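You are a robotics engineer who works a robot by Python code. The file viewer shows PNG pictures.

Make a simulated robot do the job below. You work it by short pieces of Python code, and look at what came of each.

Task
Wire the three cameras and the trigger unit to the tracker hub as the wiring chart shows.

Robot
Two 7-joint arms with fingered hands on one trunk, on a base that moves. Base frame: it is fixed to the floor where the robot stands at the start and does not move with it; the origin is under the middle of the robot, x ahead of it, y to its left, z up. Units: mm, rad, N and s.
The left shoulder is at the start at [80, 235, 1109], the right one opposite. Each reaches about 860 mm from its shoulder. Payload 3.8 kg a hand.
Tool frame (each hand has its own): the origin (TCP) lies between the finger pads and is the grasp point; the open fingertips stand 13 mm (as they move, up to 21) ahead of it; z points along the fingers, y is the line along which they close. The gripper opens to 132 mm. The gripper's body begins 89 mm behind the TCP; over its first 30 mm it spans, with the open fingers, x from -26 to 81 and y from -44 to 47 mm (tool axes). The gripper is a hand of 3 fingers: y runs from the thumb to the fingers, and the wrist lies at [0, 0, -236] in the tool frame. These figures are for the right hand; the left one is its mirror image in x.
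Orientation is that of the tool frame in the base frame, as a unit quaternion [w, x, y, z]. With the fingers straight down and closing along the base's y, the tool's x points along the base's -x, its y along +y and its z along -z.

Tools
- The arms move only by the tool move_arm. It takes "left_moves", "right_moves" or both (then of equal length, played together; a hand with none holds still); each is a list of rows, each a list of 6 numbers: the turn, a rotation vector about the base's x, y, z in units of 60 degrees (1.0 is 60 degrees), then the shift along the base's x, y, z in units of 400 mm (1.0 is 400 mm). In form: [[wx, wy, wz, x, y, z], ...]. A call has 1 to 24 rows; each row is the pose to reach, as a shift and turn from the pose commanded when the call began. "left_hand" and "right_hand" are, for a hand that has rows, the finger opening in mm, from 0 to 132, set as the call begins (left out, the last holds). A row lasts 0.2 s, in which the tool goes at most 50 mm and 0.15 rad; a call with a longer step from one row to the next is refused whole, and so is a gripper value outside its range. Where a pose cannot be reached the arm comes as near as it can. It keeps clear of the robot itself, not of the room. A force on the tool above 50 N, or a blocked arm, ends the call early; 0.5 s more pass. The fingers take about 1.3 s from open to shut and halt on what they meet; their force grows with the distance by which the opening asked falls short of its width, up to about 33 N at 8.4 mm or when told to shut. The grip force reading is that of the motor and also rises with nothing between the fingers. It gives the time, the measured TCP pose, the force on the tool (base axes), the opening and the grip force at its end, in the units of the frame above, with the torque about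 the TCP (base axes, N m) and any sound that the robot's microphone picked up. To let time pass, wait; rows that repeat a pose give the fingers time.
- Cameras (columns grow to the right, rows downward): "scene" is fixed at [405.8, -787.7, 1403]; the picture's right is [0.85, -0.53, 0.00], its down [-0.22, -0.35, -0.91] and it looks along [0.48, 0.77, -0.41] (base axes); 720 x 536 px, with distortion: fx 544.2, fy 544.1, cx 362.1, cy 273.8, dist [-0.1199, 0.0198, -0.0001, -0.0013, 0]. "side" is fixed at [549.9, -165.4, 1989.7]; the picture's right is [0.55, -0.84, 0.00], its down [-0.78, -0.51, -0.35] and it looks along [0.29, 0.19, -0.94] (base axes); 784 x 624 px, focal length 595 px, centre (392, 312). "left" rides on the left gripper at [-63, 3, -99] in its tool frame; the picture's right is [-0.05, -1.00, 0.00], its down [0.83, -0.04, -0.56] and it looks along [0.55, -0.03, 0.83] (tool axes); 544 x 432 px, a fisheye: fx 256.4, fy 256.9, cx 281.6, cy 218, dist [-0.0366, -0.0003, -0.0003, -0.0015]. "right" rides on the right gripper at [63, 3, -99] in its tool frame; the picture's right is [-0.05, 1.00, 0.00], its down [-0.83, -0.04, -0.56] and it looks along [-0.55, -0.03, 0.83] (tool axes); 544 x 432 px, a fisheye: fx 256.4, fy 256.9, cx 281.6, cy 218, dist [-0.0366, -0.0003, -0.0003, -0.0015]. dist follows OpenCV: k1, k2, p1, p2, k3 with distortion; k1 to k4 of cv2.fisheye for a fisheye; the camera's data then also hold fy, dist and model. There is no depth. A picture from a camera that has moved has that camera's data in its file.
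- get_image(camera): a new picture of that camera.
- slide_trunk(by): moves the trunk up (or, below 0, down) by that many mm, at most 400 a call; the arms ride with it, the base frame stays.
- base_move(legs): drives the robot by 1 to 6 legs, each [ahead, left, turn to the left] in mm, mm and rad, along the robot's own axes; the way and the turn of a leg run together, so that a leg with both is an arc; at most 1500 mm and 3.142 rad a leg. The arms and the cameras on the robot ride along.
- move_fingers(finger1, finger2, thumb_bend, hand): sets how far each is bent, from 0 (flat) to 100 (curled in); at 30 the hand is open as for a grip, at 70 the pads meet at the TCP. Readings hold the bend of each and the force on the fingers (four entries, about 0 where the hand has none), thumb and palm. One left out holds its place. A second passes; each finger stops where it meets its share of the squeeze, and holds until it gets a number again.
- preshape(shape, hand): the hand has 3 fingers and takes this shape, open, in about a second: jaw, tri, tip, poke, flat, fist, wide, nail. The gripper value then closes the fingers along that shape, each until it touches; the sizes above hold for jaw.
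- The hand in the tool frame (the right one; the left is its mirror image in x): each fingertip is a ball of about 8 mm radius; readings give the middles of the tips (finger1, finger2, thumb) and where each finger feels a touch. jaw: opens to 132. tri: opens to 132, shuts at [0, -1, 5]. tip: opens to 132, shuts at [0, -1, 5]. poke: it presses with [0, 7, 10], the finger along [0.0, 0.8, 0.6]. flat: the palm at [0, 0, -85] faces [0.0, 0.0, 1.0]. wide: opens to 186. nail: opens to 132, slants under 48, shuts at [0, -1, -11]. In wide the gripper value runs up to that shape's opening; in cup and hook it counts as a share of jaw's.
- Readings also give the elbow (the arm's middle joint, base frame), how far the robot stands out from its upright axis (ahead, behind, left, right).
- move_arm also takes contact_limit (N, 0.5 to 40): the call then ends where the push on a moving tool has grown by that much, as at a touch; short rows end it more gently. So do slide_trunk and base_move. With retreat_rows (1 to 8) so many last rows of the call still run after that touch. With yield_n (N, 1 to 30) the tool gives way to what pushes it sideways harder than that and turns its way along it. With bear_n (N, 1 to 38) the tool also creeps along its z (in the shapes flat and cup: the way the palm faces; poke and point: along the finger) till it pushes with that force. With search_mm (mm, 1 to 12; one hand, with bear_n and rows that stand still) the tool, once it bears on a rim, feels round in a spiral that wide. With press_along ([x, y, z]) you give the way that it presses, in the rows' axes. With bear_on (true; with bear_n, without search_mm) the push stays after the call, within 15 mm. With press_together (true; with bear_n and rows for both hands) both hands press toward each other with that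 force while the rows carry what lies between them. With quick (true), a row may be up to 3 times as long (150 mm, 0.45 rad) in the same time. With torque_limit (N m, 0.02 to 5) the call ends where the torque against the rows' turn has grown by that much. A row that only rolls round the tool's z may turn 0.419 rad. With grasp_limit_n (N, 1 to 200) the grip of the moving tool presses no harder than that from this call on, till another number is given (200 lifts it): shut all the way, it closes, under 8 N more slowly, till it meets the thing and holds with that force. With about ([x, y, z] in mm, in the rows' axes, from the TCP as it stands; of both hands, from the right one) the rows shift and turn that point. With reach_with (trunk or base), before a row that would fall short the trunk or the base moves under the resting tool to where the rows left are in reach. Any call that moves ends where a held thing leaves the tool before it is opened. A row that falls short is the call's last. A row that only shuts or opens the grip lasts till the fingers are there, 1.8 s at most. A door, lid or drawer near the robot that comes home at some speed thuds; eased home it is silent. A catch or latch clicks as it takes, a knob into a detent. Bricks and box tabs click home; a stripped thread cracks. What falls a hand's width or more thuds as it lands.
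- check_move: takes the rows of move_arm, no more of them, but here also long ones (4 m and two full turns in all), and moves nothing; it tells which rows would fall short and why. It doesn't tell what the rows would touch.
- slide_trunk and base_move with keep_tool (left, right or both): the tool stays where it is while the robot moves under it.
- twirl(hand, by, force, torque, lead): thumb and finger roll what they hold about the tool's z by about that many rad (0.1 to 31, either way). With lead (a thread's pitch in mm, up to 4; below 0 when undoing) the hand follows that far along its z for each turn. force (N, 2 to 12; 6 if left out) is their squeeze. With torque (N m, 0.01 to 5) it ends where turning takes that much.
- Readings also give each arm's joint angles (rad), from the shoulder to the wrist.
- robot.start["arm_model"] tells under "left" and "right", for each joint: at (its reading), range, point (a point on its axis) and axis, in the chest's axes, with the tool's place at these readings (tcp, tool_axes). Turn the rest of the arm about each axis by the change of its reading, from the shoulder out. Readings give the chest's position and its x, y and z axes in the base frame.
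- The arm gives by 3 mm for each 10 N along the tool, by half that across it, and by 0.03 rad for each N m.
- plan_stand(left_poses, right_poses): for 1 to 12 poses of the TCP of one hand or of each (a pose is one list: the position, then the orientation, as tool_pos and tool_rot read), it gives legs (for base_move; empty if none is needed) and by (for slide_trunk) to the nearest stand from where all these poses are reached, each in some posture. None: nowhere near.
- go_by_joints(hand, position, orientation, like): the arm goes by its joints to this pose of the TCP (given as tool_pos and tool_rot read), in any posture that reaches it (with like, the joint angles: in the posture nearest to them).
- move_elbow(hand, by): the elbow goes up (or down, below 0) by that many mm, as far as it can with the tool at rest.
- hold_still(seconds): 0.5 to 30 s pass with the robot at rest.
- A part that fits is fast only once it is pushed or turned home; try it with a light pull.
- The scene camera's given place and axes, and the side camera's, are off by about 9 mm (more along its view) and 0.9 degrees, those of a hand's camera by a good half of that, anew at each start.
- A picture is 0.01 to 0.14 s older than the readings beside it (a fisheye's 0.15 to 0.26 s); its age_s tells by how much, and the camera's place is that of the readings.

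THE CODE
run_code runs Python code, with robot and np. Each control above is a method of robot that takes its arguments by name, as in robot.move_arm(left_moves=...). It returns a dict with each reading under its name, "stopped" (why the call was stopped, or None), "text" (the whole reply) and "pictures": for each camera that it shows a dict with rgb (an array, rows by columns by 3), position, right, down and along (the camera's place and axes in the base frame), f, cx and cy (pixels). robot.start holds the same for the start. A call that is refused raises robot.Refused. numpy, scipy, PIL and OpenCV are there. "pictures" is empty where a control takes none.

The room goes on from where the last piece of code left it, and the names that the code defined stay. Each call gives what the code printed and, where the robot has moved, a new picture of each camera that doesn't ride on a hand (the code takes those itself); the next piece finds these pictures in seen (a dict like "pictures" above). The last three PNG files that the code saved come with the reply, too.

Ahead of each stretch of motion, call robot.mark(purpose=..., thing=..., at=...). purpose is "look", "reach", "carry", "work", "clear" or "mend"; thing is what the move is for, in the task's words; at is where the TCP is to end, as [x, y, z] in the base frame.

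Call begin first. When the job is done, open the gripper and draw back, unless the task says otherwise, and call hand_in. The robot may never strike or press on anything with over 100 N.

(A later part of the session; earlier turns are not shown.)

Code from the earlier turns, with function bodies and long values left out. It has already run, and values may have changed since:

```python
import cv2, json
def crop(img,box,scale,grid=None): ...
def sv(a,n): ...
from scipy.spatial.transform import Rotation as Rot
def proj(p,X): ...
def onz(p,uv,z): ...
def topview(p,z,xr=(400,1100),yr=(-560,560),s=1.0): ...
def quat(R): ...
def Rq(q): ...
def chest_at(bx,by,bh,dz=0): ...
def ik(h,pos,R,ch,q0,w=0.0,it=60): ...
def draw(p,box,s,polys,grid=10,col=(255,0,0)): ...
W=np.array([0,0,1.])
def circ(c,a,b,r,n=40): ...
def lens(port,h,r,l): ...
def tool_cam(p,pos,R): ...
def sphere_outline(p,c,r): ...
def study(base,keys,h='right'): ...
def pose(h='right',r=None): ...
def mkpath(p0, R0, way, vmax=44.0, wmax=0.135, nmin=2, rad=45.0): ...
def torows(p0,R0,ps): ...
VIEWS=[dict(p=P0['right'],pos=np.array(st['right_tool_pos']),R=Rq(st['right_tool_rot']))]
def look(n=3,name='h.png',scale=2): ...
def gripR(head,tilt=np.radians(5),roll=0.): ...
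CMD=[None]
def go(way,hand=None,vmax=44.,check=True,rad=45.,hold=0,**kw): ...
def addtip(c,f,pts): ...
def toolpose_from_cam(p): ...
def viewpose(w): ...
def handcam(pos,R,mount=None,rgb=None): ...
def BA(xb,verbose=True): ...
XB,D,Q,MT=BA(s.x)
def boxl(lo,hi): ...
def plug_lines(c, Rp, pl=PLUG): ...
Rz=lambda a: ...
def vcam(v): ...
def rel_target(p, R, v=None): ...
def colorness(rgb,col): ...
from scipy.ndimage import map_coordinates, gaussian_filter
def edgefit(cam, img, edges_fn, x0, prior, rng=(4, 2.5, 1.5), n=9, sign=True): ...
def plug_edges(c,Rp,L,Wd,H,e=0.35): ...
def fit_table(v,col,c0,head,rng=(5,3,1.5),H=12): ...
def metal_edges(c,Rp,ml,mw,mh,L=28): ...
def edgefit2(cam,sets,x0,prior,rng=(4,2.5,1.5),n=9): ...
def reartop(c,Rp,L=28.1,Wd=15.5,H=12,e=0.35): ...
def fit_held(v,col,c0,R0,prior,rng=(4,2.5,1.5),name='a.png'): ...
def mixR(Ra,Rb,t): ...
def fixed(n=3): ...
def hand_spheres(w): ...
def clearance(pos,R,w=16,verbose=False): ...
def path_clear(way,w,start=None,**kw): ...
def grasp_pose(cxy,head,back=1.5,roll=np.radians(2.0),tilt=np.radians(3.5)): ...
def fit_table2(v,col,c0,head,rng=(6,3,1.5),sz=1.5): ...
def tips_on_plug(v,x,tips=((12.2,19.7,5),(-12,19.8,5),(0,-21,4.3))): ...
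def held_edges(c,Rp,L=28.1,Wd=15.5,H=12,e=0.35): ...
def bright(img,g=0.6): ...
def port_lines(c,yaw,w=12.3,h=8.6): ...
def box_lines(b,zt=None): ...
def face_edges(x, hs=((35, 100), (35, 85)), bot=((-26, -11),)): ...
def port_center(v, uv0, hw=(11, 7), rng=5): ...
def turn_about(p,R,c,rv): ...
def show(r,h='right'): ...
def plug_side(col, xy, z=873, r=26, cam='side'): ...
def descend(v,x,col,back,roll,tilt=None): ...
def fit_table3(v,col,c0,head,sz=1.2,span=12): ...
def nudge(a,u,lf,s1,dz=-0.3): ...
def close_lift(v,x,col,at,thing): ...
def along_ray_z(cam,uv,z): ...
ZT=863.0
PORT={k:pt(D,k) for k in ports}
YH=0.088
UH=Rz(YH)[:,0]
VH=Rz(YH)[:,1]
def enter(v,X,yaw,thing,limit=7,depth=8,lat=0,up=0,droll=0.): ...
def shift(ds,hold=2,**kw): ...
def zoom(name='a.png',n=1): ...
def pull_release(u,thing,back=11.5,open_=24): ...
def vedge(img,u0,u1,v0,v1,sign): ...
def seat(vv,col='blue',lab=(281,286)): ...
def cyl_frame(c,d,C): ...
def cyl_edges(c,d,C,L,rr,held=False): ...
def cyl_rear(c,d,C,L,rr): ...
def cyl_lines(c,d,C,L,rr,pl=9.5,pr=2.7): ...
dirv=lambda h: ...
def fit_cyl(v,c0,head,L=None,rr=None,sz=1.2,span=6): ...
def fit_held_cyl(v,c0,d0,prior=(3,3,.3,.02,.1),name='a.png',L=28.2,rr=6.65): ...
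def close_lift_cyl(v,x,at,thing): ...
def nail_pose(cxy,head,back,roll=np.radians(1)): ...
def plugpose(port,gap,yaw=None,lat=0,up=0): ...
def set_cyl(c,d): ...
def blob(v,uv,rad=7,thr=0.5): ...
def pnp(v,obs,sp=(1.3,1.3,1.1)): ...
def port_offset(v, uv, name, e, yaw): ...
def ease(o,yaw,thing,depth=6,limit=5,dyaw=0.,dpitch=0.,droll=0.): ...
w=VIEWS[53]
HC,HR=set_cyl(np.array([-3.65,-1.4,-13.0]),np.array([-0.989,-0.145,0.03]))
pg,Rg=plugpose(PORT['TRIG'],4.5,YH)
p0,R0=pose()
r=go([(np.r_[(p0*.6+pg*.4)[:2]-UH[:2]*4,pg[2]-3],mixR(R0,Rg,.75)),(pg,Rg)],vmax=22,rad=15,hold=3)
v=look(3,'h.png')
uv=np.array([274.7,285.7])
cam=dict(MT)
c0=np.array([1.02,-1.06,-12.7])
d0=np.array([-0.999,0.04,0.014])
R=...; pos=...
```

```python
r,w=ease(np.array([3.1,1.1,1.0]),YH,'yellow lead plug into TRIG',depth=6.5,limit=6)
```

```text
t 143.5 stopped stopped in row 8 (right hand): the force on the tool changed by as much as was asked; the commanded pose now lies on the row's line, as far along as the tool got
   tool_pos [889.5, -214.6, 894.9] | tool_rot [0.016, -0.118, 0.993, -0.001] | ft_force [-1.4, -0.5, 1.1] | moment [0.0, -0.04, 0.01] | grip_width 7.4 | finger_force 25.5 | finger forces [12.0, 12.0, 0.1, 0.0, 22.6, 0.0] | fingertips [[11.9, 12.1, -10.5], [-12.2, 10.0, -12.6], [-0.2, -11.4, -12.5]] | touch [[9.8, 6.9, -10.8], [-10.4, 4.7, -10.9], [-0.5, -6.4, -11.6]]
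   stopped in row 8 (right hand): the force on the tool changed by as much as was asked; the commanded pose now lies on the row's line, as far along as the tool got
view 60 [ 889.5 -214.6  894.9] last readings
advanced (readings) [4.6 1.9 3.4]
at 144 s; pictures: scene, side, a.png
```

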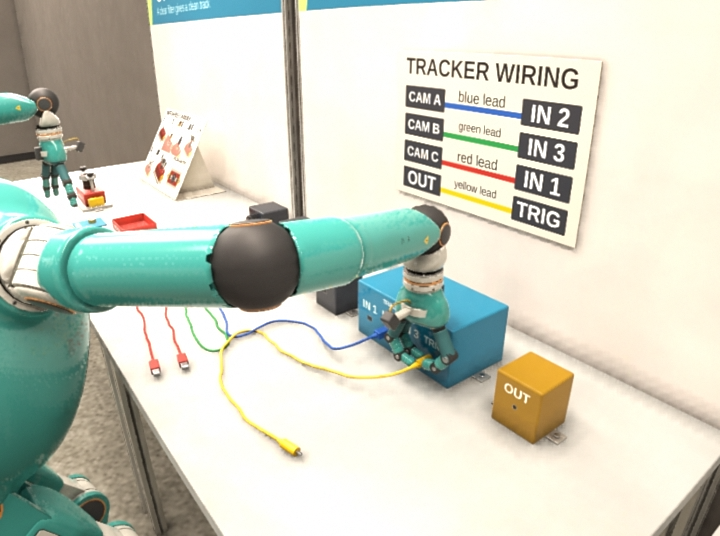

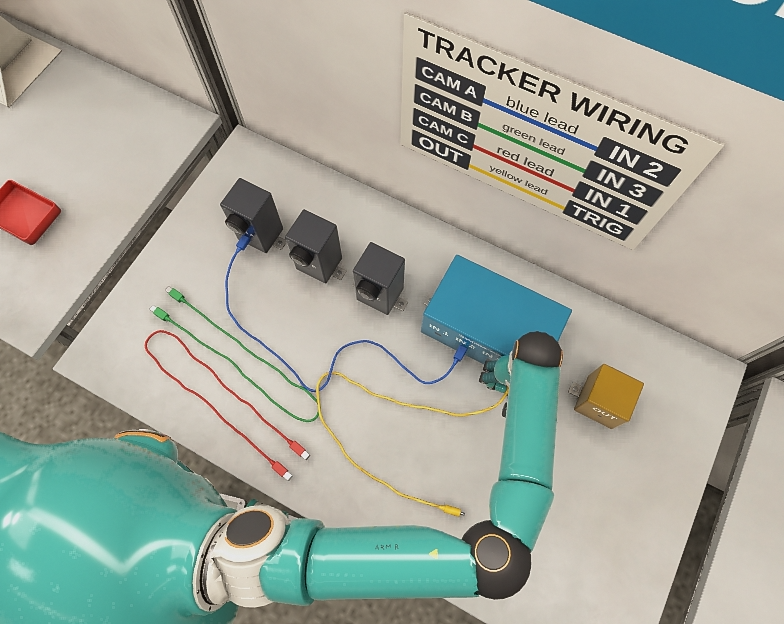

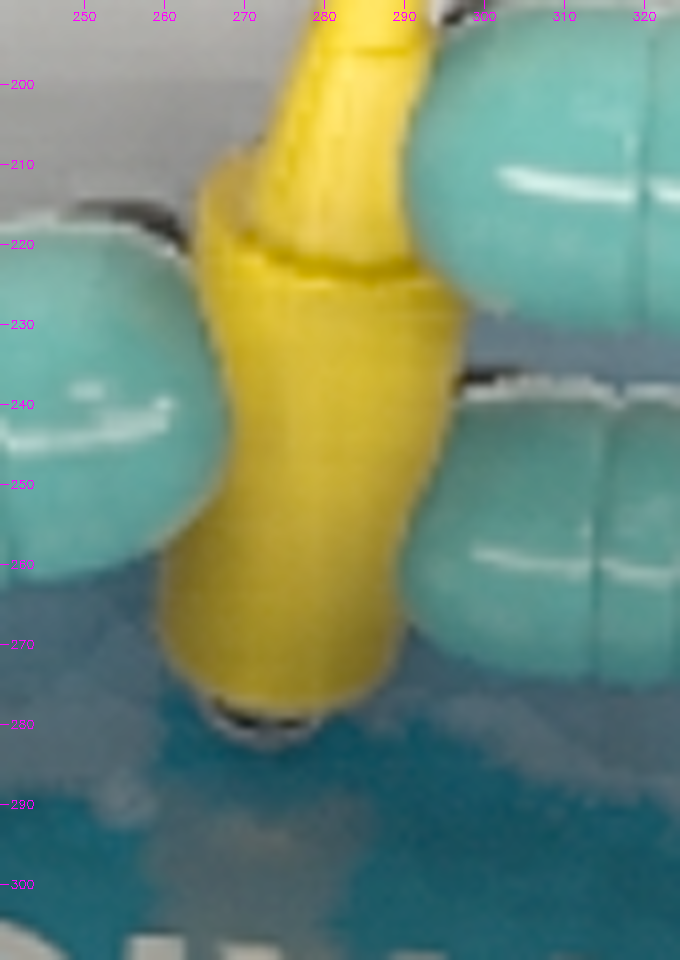

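```python
v=look(4,'h.png')
from scipy.optimize import least_squares
def white(rgb):
    a=rgb.astype(np.float32); return gaussian_filter(a[...,0],0.8)
def face_align(vref,v,P,yaw,boxes_,e0=None,ref_e=np.zeros(6),sr=0.004):
    # boxes_: list of (l0,l1,h0,h1) on the face about the port P (left, up)
    Rb=Rz(yaw); G=[]
    for b in boxes_:
        l,h=np.meshgrid(np.arange(b[0],b[1],.4),np.arange(b[2],b[3],.4)); G.append(P+l.reshape(-1,1)*Rb[:,1]+h.reshape(-1,1)*W)
    def cam(w,e):
        pos,R=viewpose(w); return handcam(pos+e[:3],Rot.from_rotvec(e[3:]).as_matrix()@R)
    def samp(img,c):
        out=[]
        for g in G:
            uv=proj(c,g); s=map_coordinates(img,[uv[:,1],uv[:,0]],order=1); out.append((s-s.mean())/s.std())
        return np.concatenate(out)
    e=np.zeros(6) if e0 is None else e0
    for sg in (2.5,1.2,0.7):
        A=samp(gaussian_filter(vref['p']['rgb'][...,0].astype(float),sg),cam(vref,ref_e)); im=gaussian_filter(v['p']['rgb'][...,0].astype(float),sg)
        s=least_squares(lambda e:np.r_[(samp(im,cam(v,e))-A)*.3,e/np.r_[3,3,3,sr,sr,sr]],e,x_scale=np.r_[1,1,1,.01,.01,.01],diff_step=None,loss='soft_l1',f_scale=.3); e=s.x
    return e,np.std(s.fun[:-6])/.3
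def rect(v,P,yaw,e=np.zeros(6),l=(-45,45),h=(-15,62),st=.15):
    pos,R=viewpose(v); c=handcam(pos+e[:3],Rot.from_rotvec(e[3:]).as_matrix()@R); Rb=Rz(yaw)
    L,H=np.meshgrid(np.arange(l[1],l[0],-st),np.arange(h[1],h[0],-st)); uv=proj(c,P+L.reshape(-1,1)*Rb[:,1]+H.reshape(-1,1)*W)
    return cv2.remap(v['p']['rgb'],uv[:,0].reshape(L.shape).astype(np.float32),uv[:,1].reshape(L.shape).astype(np.float32),cv2.INTER_CUBIC)
sv(np.concatenate([rect(VIEWS[k],PORT['TRIG'],YH) for k in (59,61)],1),'a.png')
for k in (53,61):
    e,rms=face_align(VIEWS[59],VIEWS[k],PORT['TRIG'],YH,[(-24,24,15,33),(-25,25,50,60)])
    pos,R=viewpose(VIEWS[k]); pos=pos+e[:3]; R=Rot.from_rotvec(e[3:]).as_matrix()@R
    c,d=(c0,d0) if k==53 else (HC,HR[:,0])
    print(k,e.round(4).tolist(),round(rms,2),'port from tip',(PORT['TRIG']-(pos+R@(c+23.3*d)))@Rz(YH))
pos,R=viewpose(VIEWS[59]); print(59,(PORT['TRIG']-(pos+R@(HC+23.3*HR[:,0])))@Rz(YH))
```

```text
view 61 [ 889.5 -214.6  894.9] last readings
53 [2.6621, -0.4949, -1.1889, 0.0051, -0.0433, -0.0002] 0.59 port from tip [-4.   -0.21 -0.46]
61 [0.9135, -0.1942, -1.6109, 0.011, 0.0016, 0.0158] 0.29 port from tip [-3.2  -0.95  0.16]
59 [2.94 0.78 0.95]
at 144 s; pictures: h.png, a.png
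```

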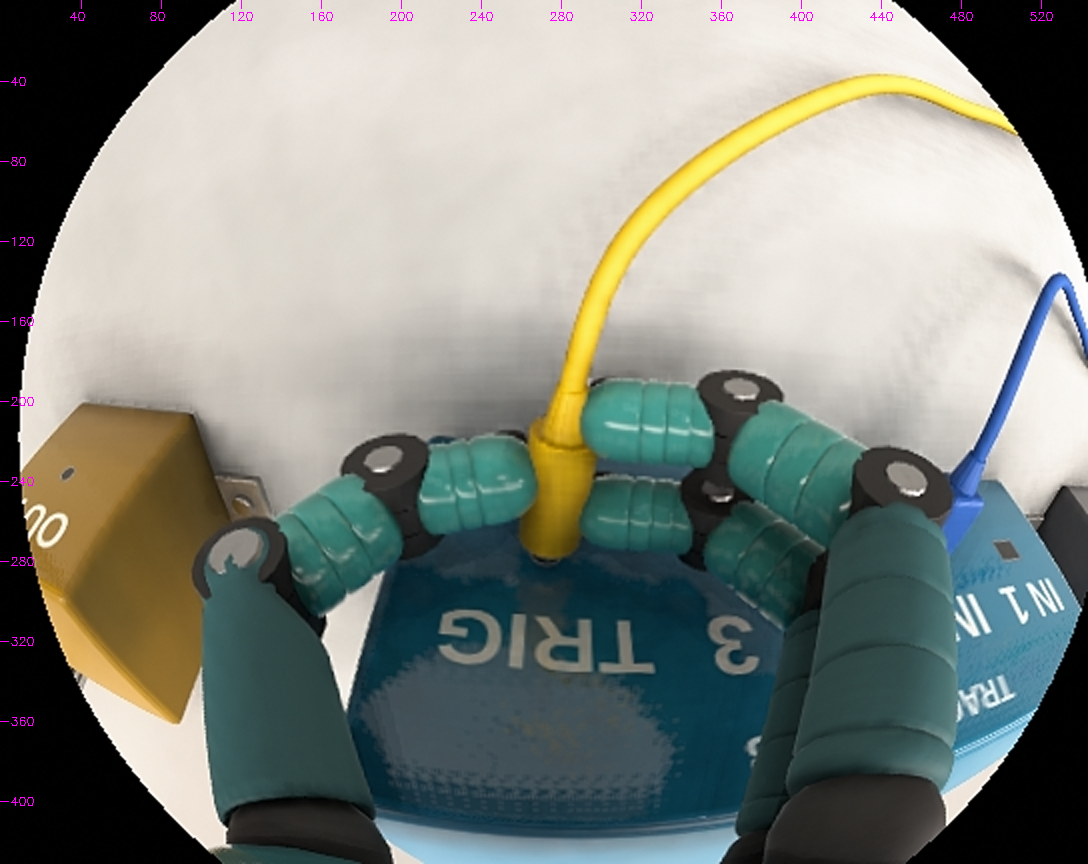

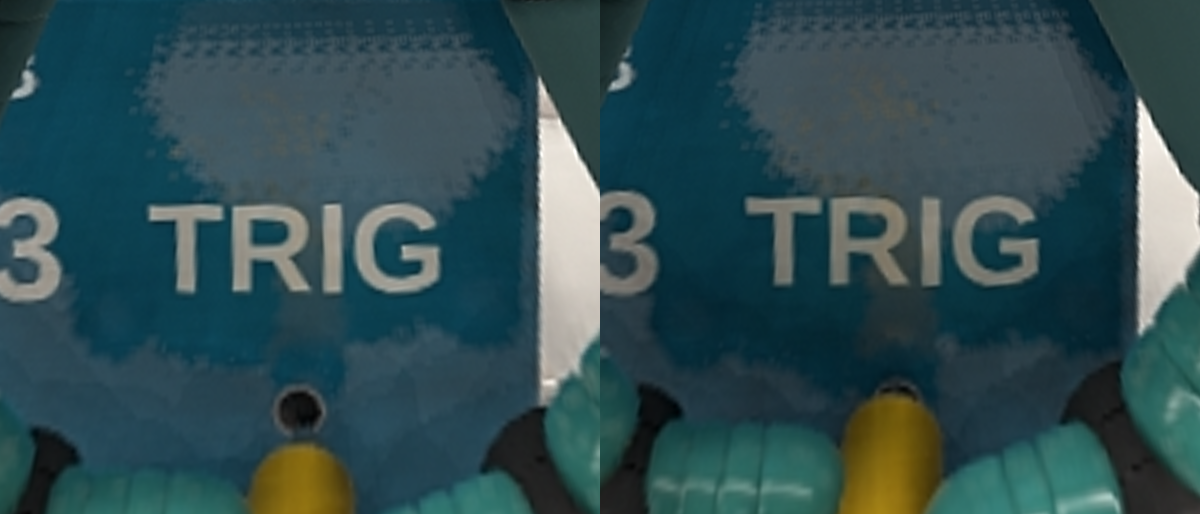

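```python
def tipoff(k,e,c,d,P=None,yaw=YH,T=23.3):
    pos,R=viewpose(VIEWS[k]); pos=pos+e[:3]; R=Rot.from_rotvec(e[3:]).as_matrix()@R
    return ((PORT['TRIG'] if P is None else P)-(pos+R@(c+T*d)))@Rz(yaw)
for k in (53,61,58,56,54):
  for sr in (0.0005,):
    e,rms=face_align(VIEWS[59],VIEWS[k],PORT['TRIG'],YH,[(-24,24,15,33)]+([(34,45,15,33)] if k==61 else []),sr=sr)
    c,d=(c0,d0) if k in(53,54) else (HC,HR[:,0])
    pos,R=viewpose(VIEWS[k]); cc=handcam(pos+e[:3],Rot.from_rotvec(e[3:]).as_matrix()@R)
    print(k,e[:3].round(2),(e[3:]*1e3).round(1),round(rms,2),'port from tip',tipoff(k,e,c,d).round(2),proj(cc,PORT['TRIG']).round(1))
```

```text
53 [ 0.33 -0.65  0.15] [-0. -0.  0.] 0.3 port from tip [-2.25 -0.29 -0.85] [[281.6 268.4]]
61 [ 0.46 -0.23 -1.32] [-0. -0.  0.] 0.16 port from tip [-2.72 -0.68 -0.15] [[272.2 275.6]]
58 [ 0.26  0.26 -0.95] [0. 0. 0.] 0.57 port from tip [23.78 15.73 31.58] [[327.4 351.1]]
56 [-0.18 -0.4   0.24] [ 0.  0. -0.] 0.61 port from tip [23.37 16.17 34.74] [[328.7 356.7]]
54 [ 0.5  -0.6  -0.92] [-0. -0.  0.] 0.49 port from tip [20.99  0.48 34.22] [[287.5 359.1]]
at 144 s; pictures: none, as the robot has not moved
```

```python
p0,R0=pose()
robot.mark(purpose='work',thing='yellow lead plug into TRIG',at=(p0+UH*6.5).round(1).tolist())
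r=shift([UH*d-VH*0.3 for d in np.arange(1.5,15.1,1.5)],hold=2,contact_limit=19)
v=look(3,'h.png'); sv(crop(bright(v['p']['rgb']),(240,190,325,310),8,10),'a.png')
k=len(VIEWS)-1
e,rms=face_align(VIEWS[59],v,PORT['TRIG'],YH,[(-24,24,15,33)],sr=.003); print(e.round(3),rms,tipoff(k,e,HC,HR[:,0]))
```

```text
t 146.3 stopped stopped in row 11 (right hand): the force on the tool changed by as much as was asked; the commanded pose now lies on the row's line, as far along as the tool got
   tool_pos [894.7, -216.3, 893.8] | tool_rot [0.014, -0.119, 0.993, -0.001] | ft_force [-7.2, -1.5, 2.1] | moment [0.02, -0.06, 0.02] | grip_width 7.2 | finger_force 26.1 | finger forces [14.2, 12.4, 0.1, 0.0, 23.8, 0.1] | fingertips [[11.9, 12.1, -10.5], [-11.6, 10.6, -10.9], [-0.2, -11.4, -12.5]] | touch [[9.3, 7.0, -11.1], [-11.4, 4.6, -11.0], [-0.7, -7.2, -12.2]]
   heard: snap | stopped in row 11 (right hand): the force on the tool changed by as much as was asked; the commanded pose now lies on the row's line, as far along as the tool got
view 62 [ 894.7 -216.3  893.8] last readings
[ 0.44  0.65 -0.91 -0.    0.    0.  ] 0.2654025660068672 [-8.52 -0.22 -0.68]
at 146 s; pictures: scene, side, h.png, a.png
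```

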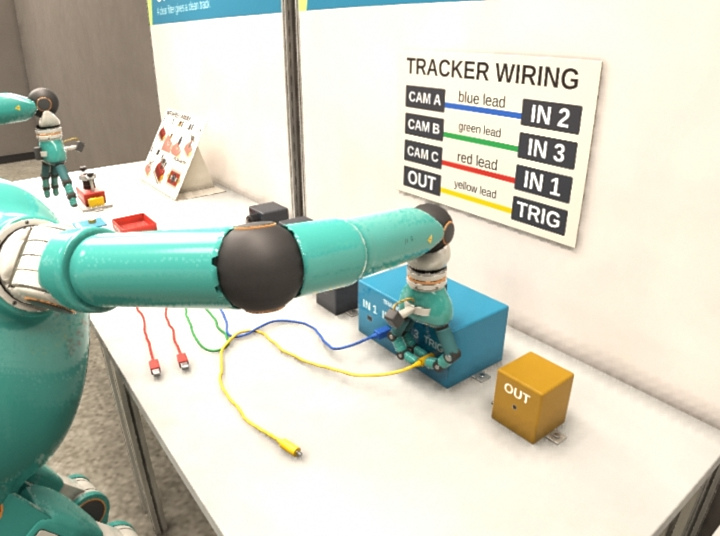

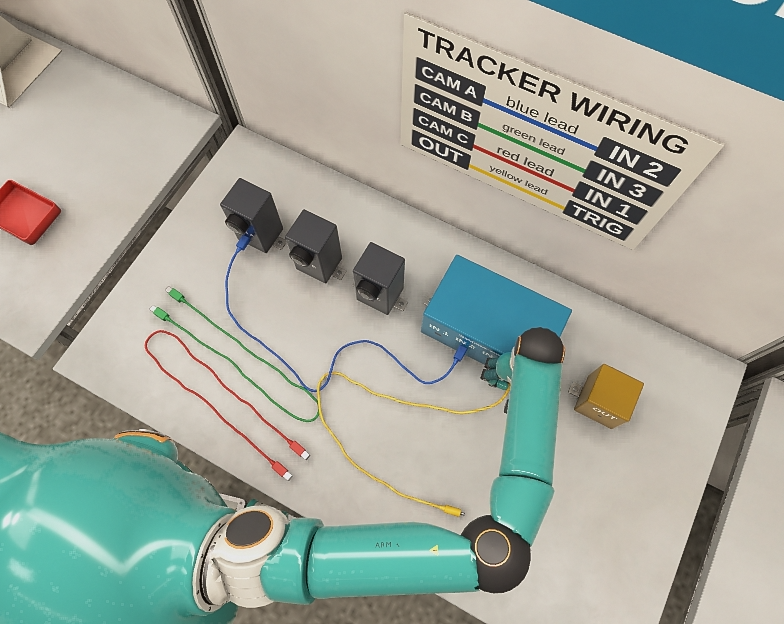

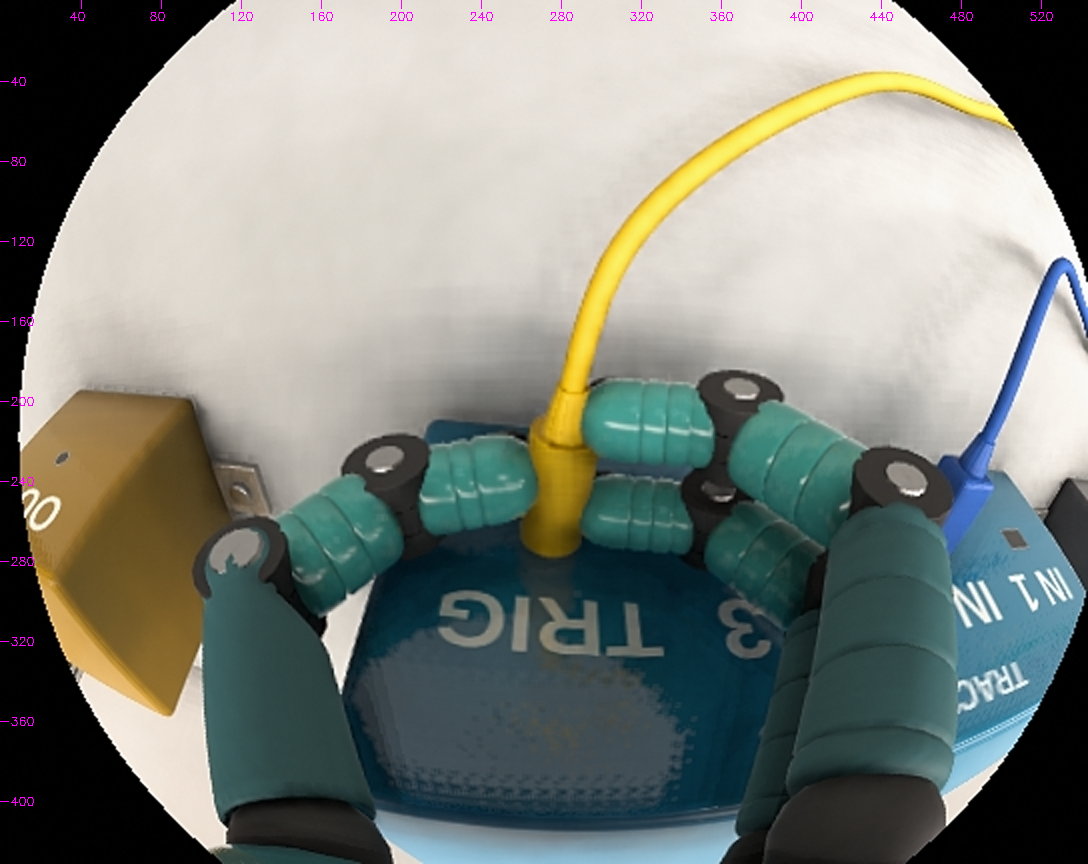

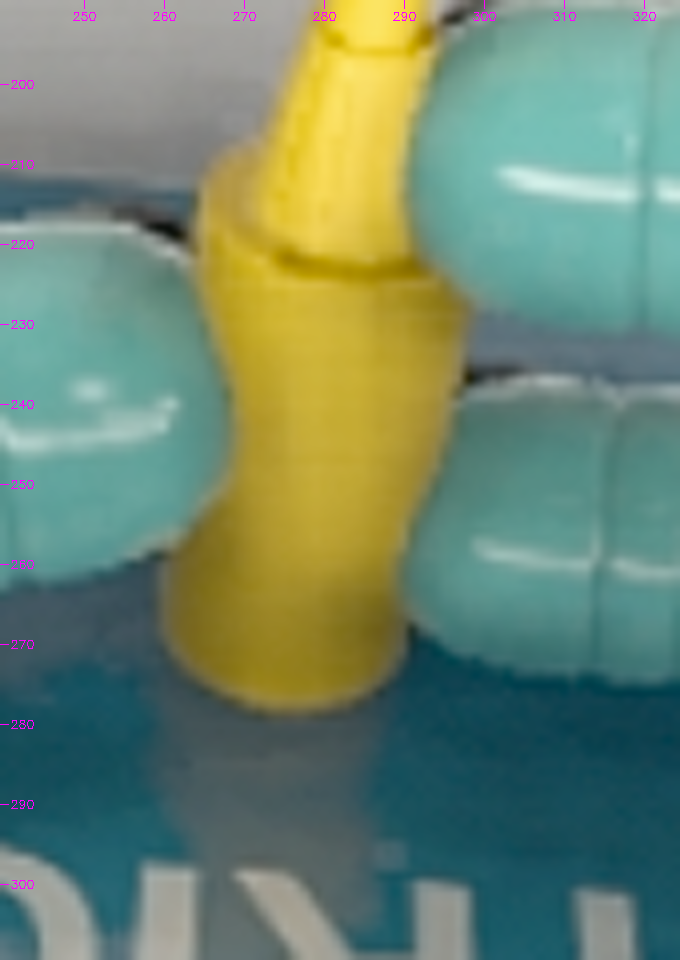

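```python
fixed(4)
print(onz(Q['side'],(451,510),ZT+6), onz(Q['scene'],(288,446),ZT+6))
sv(crop(Q['side']['rgb'],(410,480,490,540),10,10),'a.png')
sv(crop(Q['scene']['rgb'],(250,415,330,475),10,10),'b.png')
```

```text
[ 640.96 -241.4   869.  ] [ 639.53 -241.56  869.  ]
at 146 s; pictures: a.png, b.png
```

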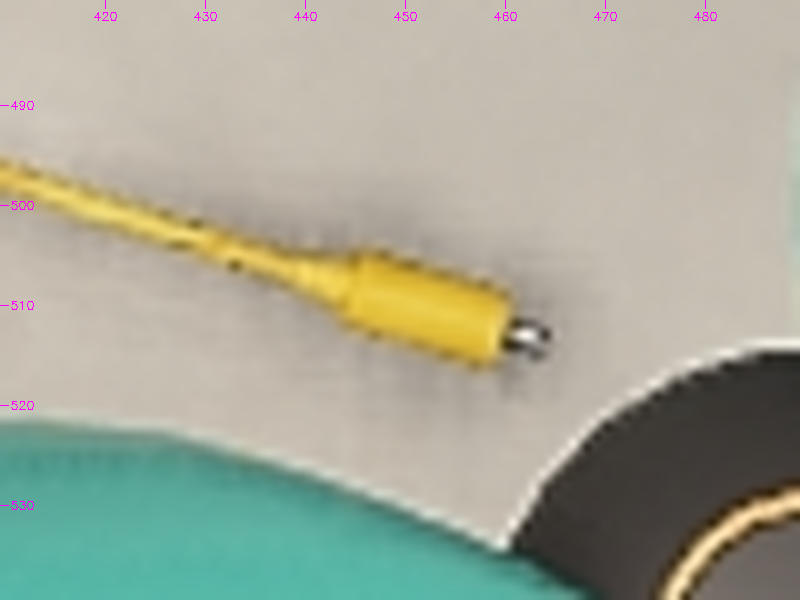

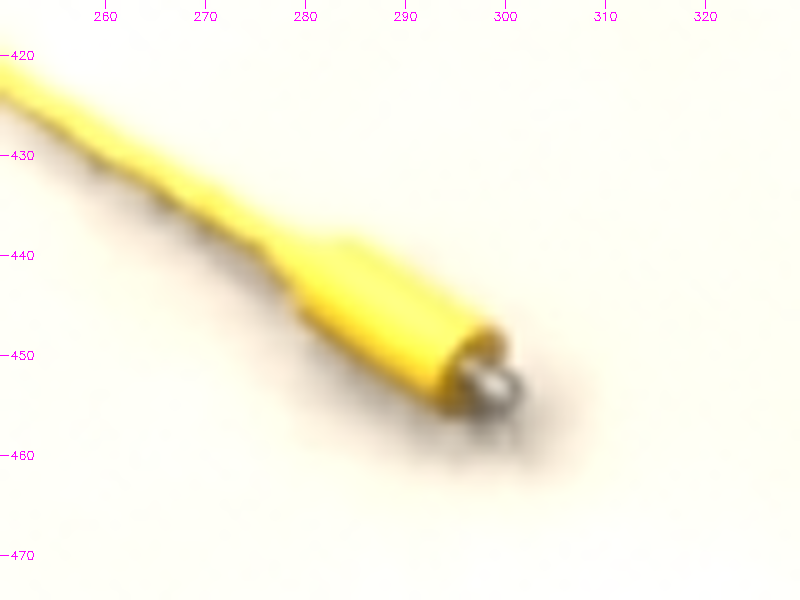

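```python
xy,hd,sz=plug_side('yellow',(640,-243),z=ZT+7); print(xy,hd,sz)
A=onz(Q['side'],(420,501),ZT+3); B=onz(Q['side'],(462,513.2),ZT+6); print(np.arctan2(*(B-A)[[1,0]]))
hd=hd if np.sin(hd)<0 else hd-np.pi
print('hd',hd)
def nail2(cxy,head,dy=np.radians(9),cx=-3.0,cy=-1.0,tilt=np.radians(2.2)):
    Rg=gripR(head+dy,tilt=tilt,roll=np.radians(0.5)); c=np.array([cxy[0],cxy[1],ZT+6.65])
    p=c-Rg@np.array([cx,cy,-12.4]); p[2]=857.5; return p,Rg
pg,Rg=nail2(xy,hd); print(pg)
p0,R0=pose()
pa=p0-UH*3
way=[(pa-UH*14+W*22,R0),(pa-UH*70+W*50,mixR(R0,Rg,.15)),(pg+W*55+np.array([25,5,0]),mixR(R0,Rg,.95)),(pg+W*24,Rg)]
ps=mkpath(p0,R0,way); print(len(ps))
print(robot.check_move(right_moves=torows(p0,R0,ps))['text'])
po,Ro=plugpose(PORT['OUT'],5,0.088); pe,_=plugpose(PORT['OUT'],-10,0.088)
print(robot.check_move(right_moves=torows(p0,R0,[way[1],way[3],(pg,Rg),(pg+W*60,Rg),(po,Ro),(pe,Ro)]))['text'])
sv(topview(Q['side'],ZT+3,xr=(480,1000),yr=(-480,520),s=1.2),'a.png')
```

```text
[ 640.78 -241.26] 1.876292612786898 [13.61 33.62]
-1.2630155213818834
hd -1.2653000408028952
[ 640.64 -238.51  857.5 ]
13
every row is in reach
right fingertips at the last pose, as now bent (base frame): [[649.0, -221.0, 891.0], [659.0, -243.0, 892.0], [633.0, -242.0, 893.0]]
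every row is in reach
right fingertips at the last pose, as now bent (base frame): [[902.0, -372.0, 902.0], [925.0, -367.0, 903.0], [919.0, -392.0, 905.0]]
at 146 s; pictures: scene, side, a.png
```

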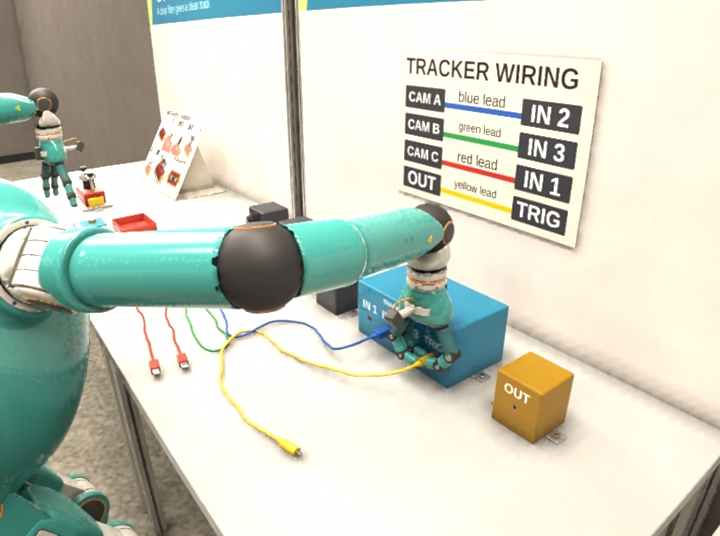

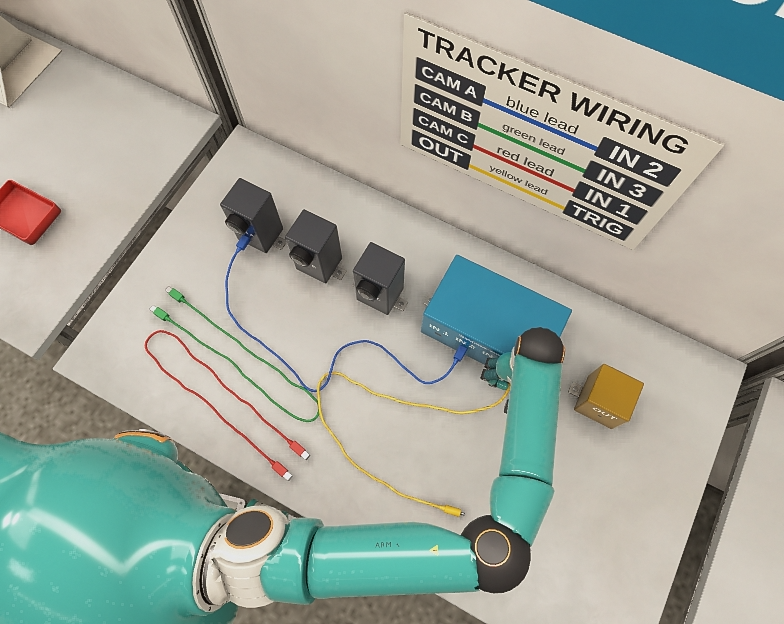

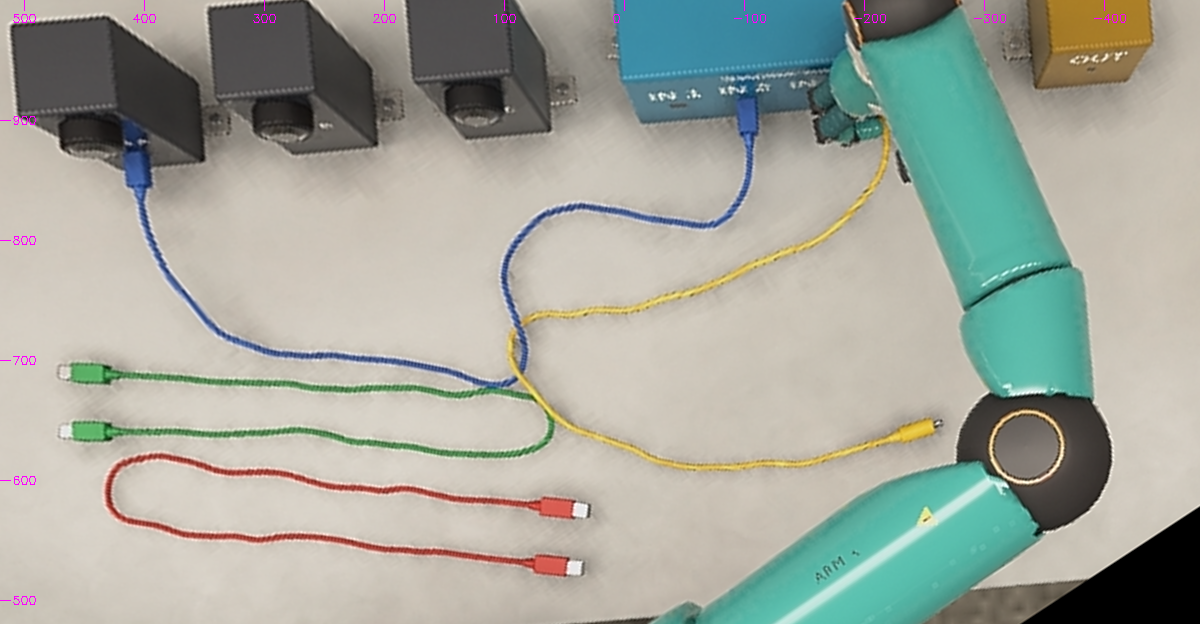

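```python
p0,R0=pose()
robot.mark(purpose='clear',thing='yellow lead plug in TRIG',at=(p0-UH*17+W*22).round(1).tolist())
r=shift([-UH*1.5,-UH*3],hold=0)
r=robot.move_arm(right_moves=[[0]*6]*2,right_hand=23); show(r); CMD[0]=None
i2=robot.get_image(camera='right')['pictures']['right']; sv(crop(bright(i2['rgb']),(220,175,340,300),7,10),'b.png')
p0,R0=pose()
robot.mark(purpose='reach',thing='yellow lead plug for OUT',at=pg.round(1).tolist())
way=[(p0-UH*10+W*24,R0),(p0-UH*70+W*50,mixR(R0,Rg,.15)),(pg+W*55+np.array([25,5,0]),mixR(R0,Rg,.95)),(pg+W*24,Rg)]
r=go(way,hold=3,rad=30)
v=look(3,'h.png')
x,e=fit_cyl(v,xy,hd,L=28.2,rr=6.65); print(x,e)
```

```text
t 146.9 stopped None
   tool_pos [894.5, -216.3, 893.9] | tool_rot [0.015, -0.12, 0.993, -0.001] | ft_force [-1.5, -1.4, 2.6] | moment [0.04, -0.03, 0.0] | grip_width 7.2 | finger_force 26.2 | finger forces [12.5, 12.5, 0.0, 0.0, 23.3, 0.0] | fingertips [[11.9, 12.1, -10.5], [-11.6, 10.6, -10.9], [-0.2, -11.4, -12.5]] | touch [[9.9, 7.5, -10.4], [-10.6, 5.1, -11.3], [-0.4, -6.9, -11.1]]
t 148.1 stopped None
   tool_pos [895.1, -215.3, 892.1] | tool_rot [0.012, -0.12, 0.993, -0.001] | ft_force [0.3, 0.2, -0.3] | moment [0.02, -0.01, 0.04] | grip_width 23.3 | finger_force 0.1 | finger forces [0.0, 0.0, 0.0, 0.0, 0.0, 0.0] | fingertips [[11.8, 20.4, -11.5], [-12.2, 19.5, -10.2], [0.7, -21.2, -11.6]] | touch None
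t 151.4 stopped None
   tool_pos [641.6, -239.6, 882.2] | tool_rot [0.016, 0.528, 0.849, -0.005] | ft_force [0.1, 0.0, -0.2] | moment [0.0, 0.02, -0.02] | grip_width 23.5 | finger_force 0.1 | finger forces [0.1, 0.0, 0.0, 0.0, 0.0, 0.0] | fingertips [[11.8, 20.4, -11.5], [-12.2, 19.5, -10.2], [-0.3, -20.1, -12.4]] | touch None
view 63 [ 641.6 -239.6  882.2] last readings
[ 642.18 -240.77   -1.26    0.11   28.2     6.65] 0.29882231979078583
at 151 s; pictures: scene, side, b.png, h.png, a.png
```

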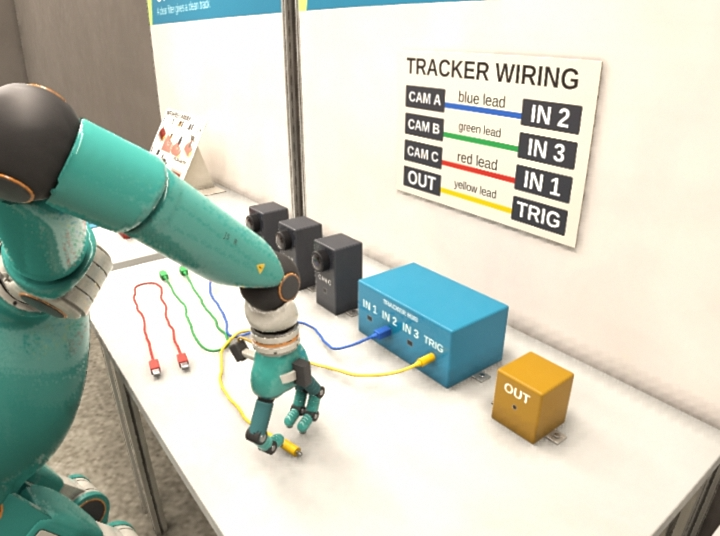

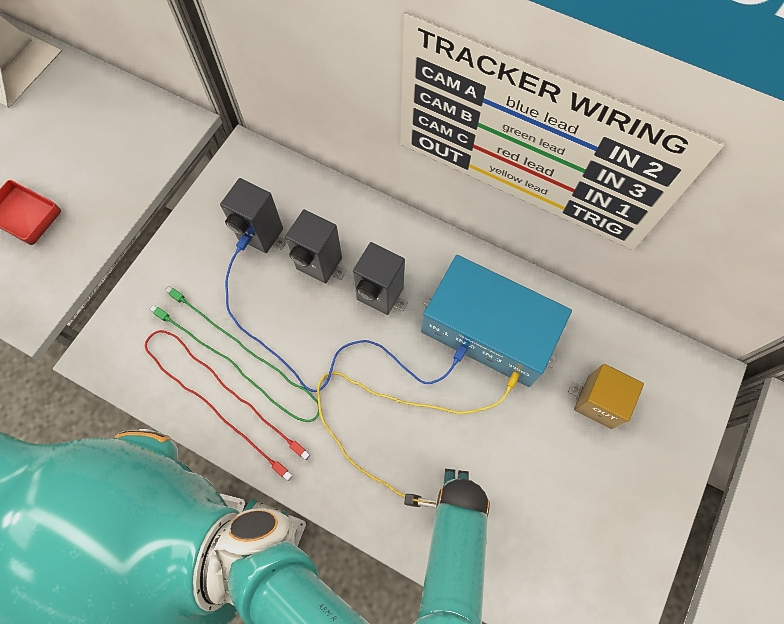

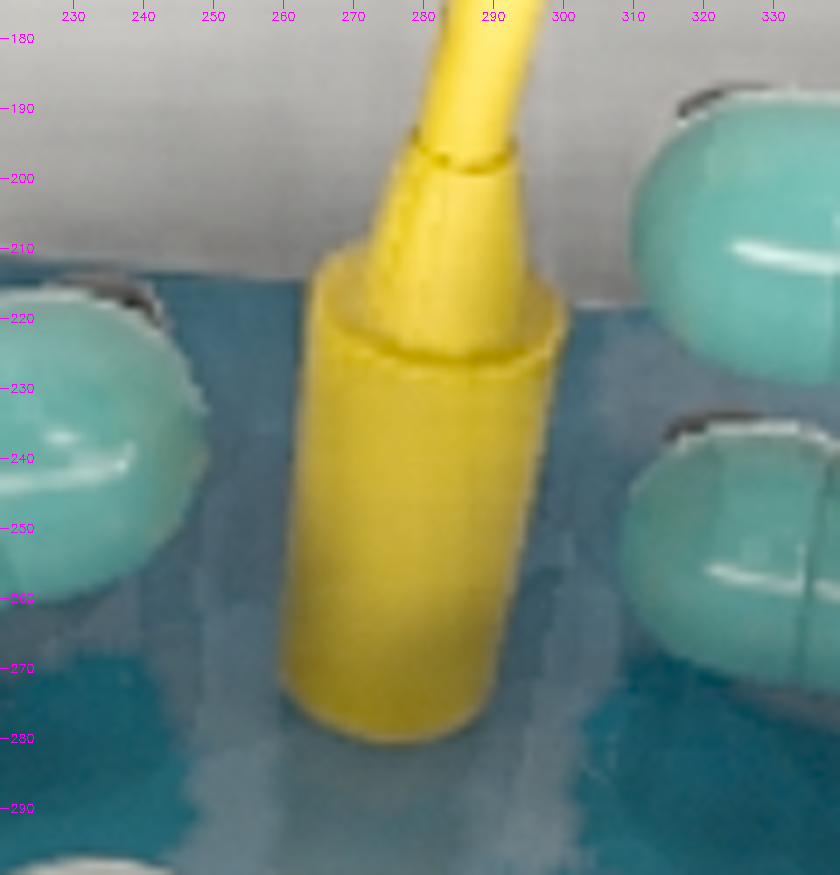

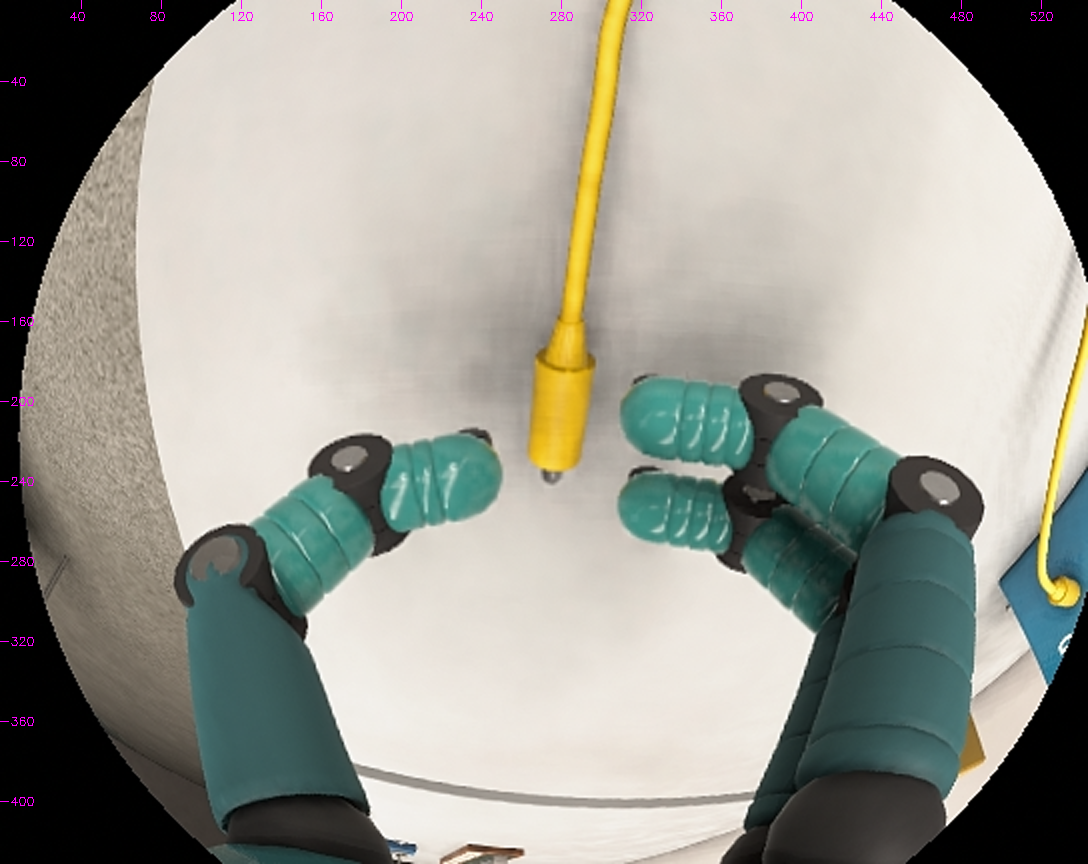

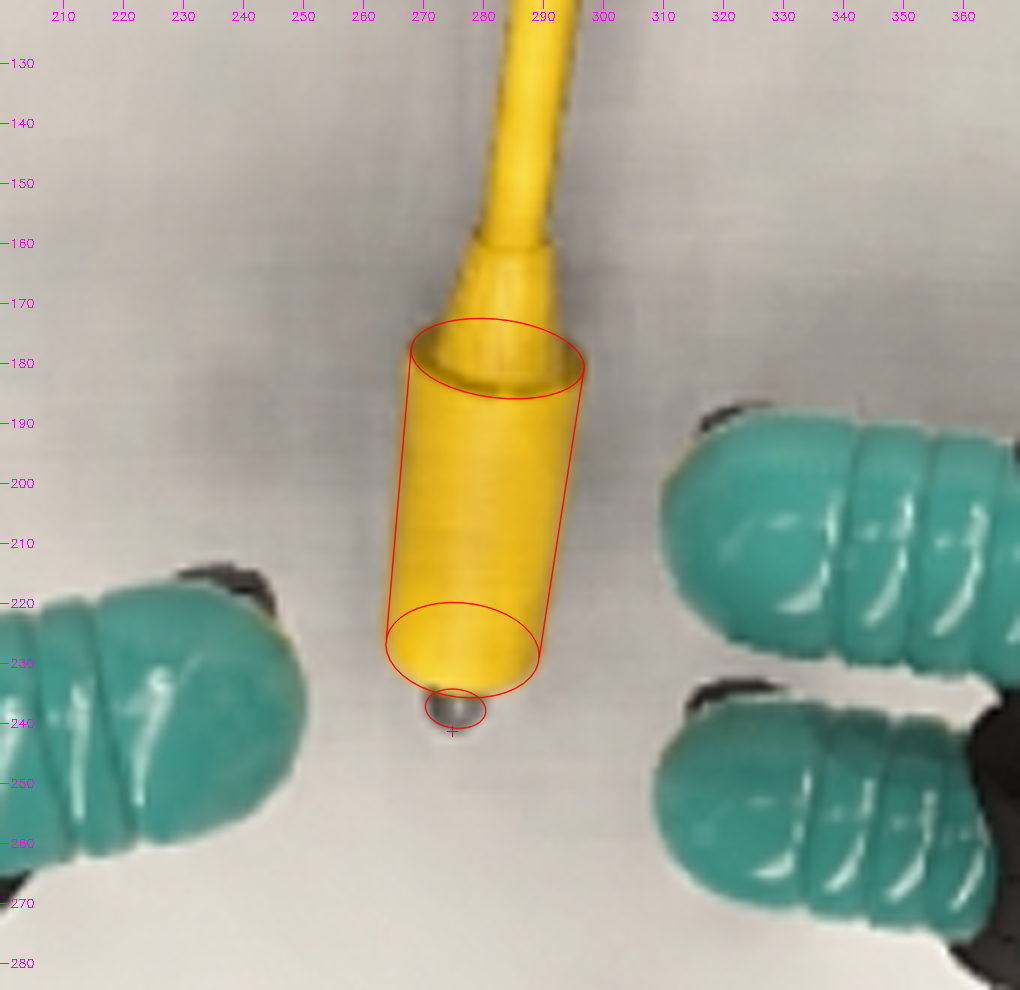

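```python
pg,Rg=nail2(x[:2],x[2],cx=-2.9,cy=-1.0)
r=go([rel_target(pg-W*2.0,Rg,v)],hand=19,vmax=6,contact_limit=2.5,hold=1)
v=look(3,'h.png')
x,e=fit_cyl(v,x[:2],x[2],L=28.2,rr=6.65,span=3); print(x,e)
pos,R=viewpose(v); cw=np.r_[x[:2],ZT+x[5]+x[3]]
print('centre in tool',R.T@(cw-pos),'dir',R.T@dirv(x[2]))
```

```text
t 153.5 stopped stopped in row 8 (right hand): the force on the tool changed by as much as was asked; the commanded pose now lies on the row's line, as far along as the tool got
   tool_pos [638.7, -236.6, 857.9] | tool_rot [0.02, 0.527, 0.849, -0.006] | ft_force [-1.2, 0.1, 0.5] | moment [-0.02, 0.0, 0.0] | grip_width 18.9 | finger_force 0.0 | finger forces [0.1, 0.0, 0.0, 0.1, 0.5, 0.0] | fingertips [[11.5, 16.4, -10.6], [-12.2, 17.0, -11.6], [0.1, -19.0, -11.5]] | touch [None, None, [2.1, -17.4, -2.8]]
   stopped in row 8 (right hand): the force on the tool changed by as much as was asked; the commanded pose now lies on the row's line, as far along as the tool got
view 64 [ 638.7 -236.6  857.9] last readings
[ 641.72 -239.97   -1.27    0.27   28.2     6.65] 0.35342956631396877
centre in tool [ -3.96  -0.16 -12.35] dir [-0.99 -0.16  0.04]
at 153 s; pictures: scene, side, h.png, a.png
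```

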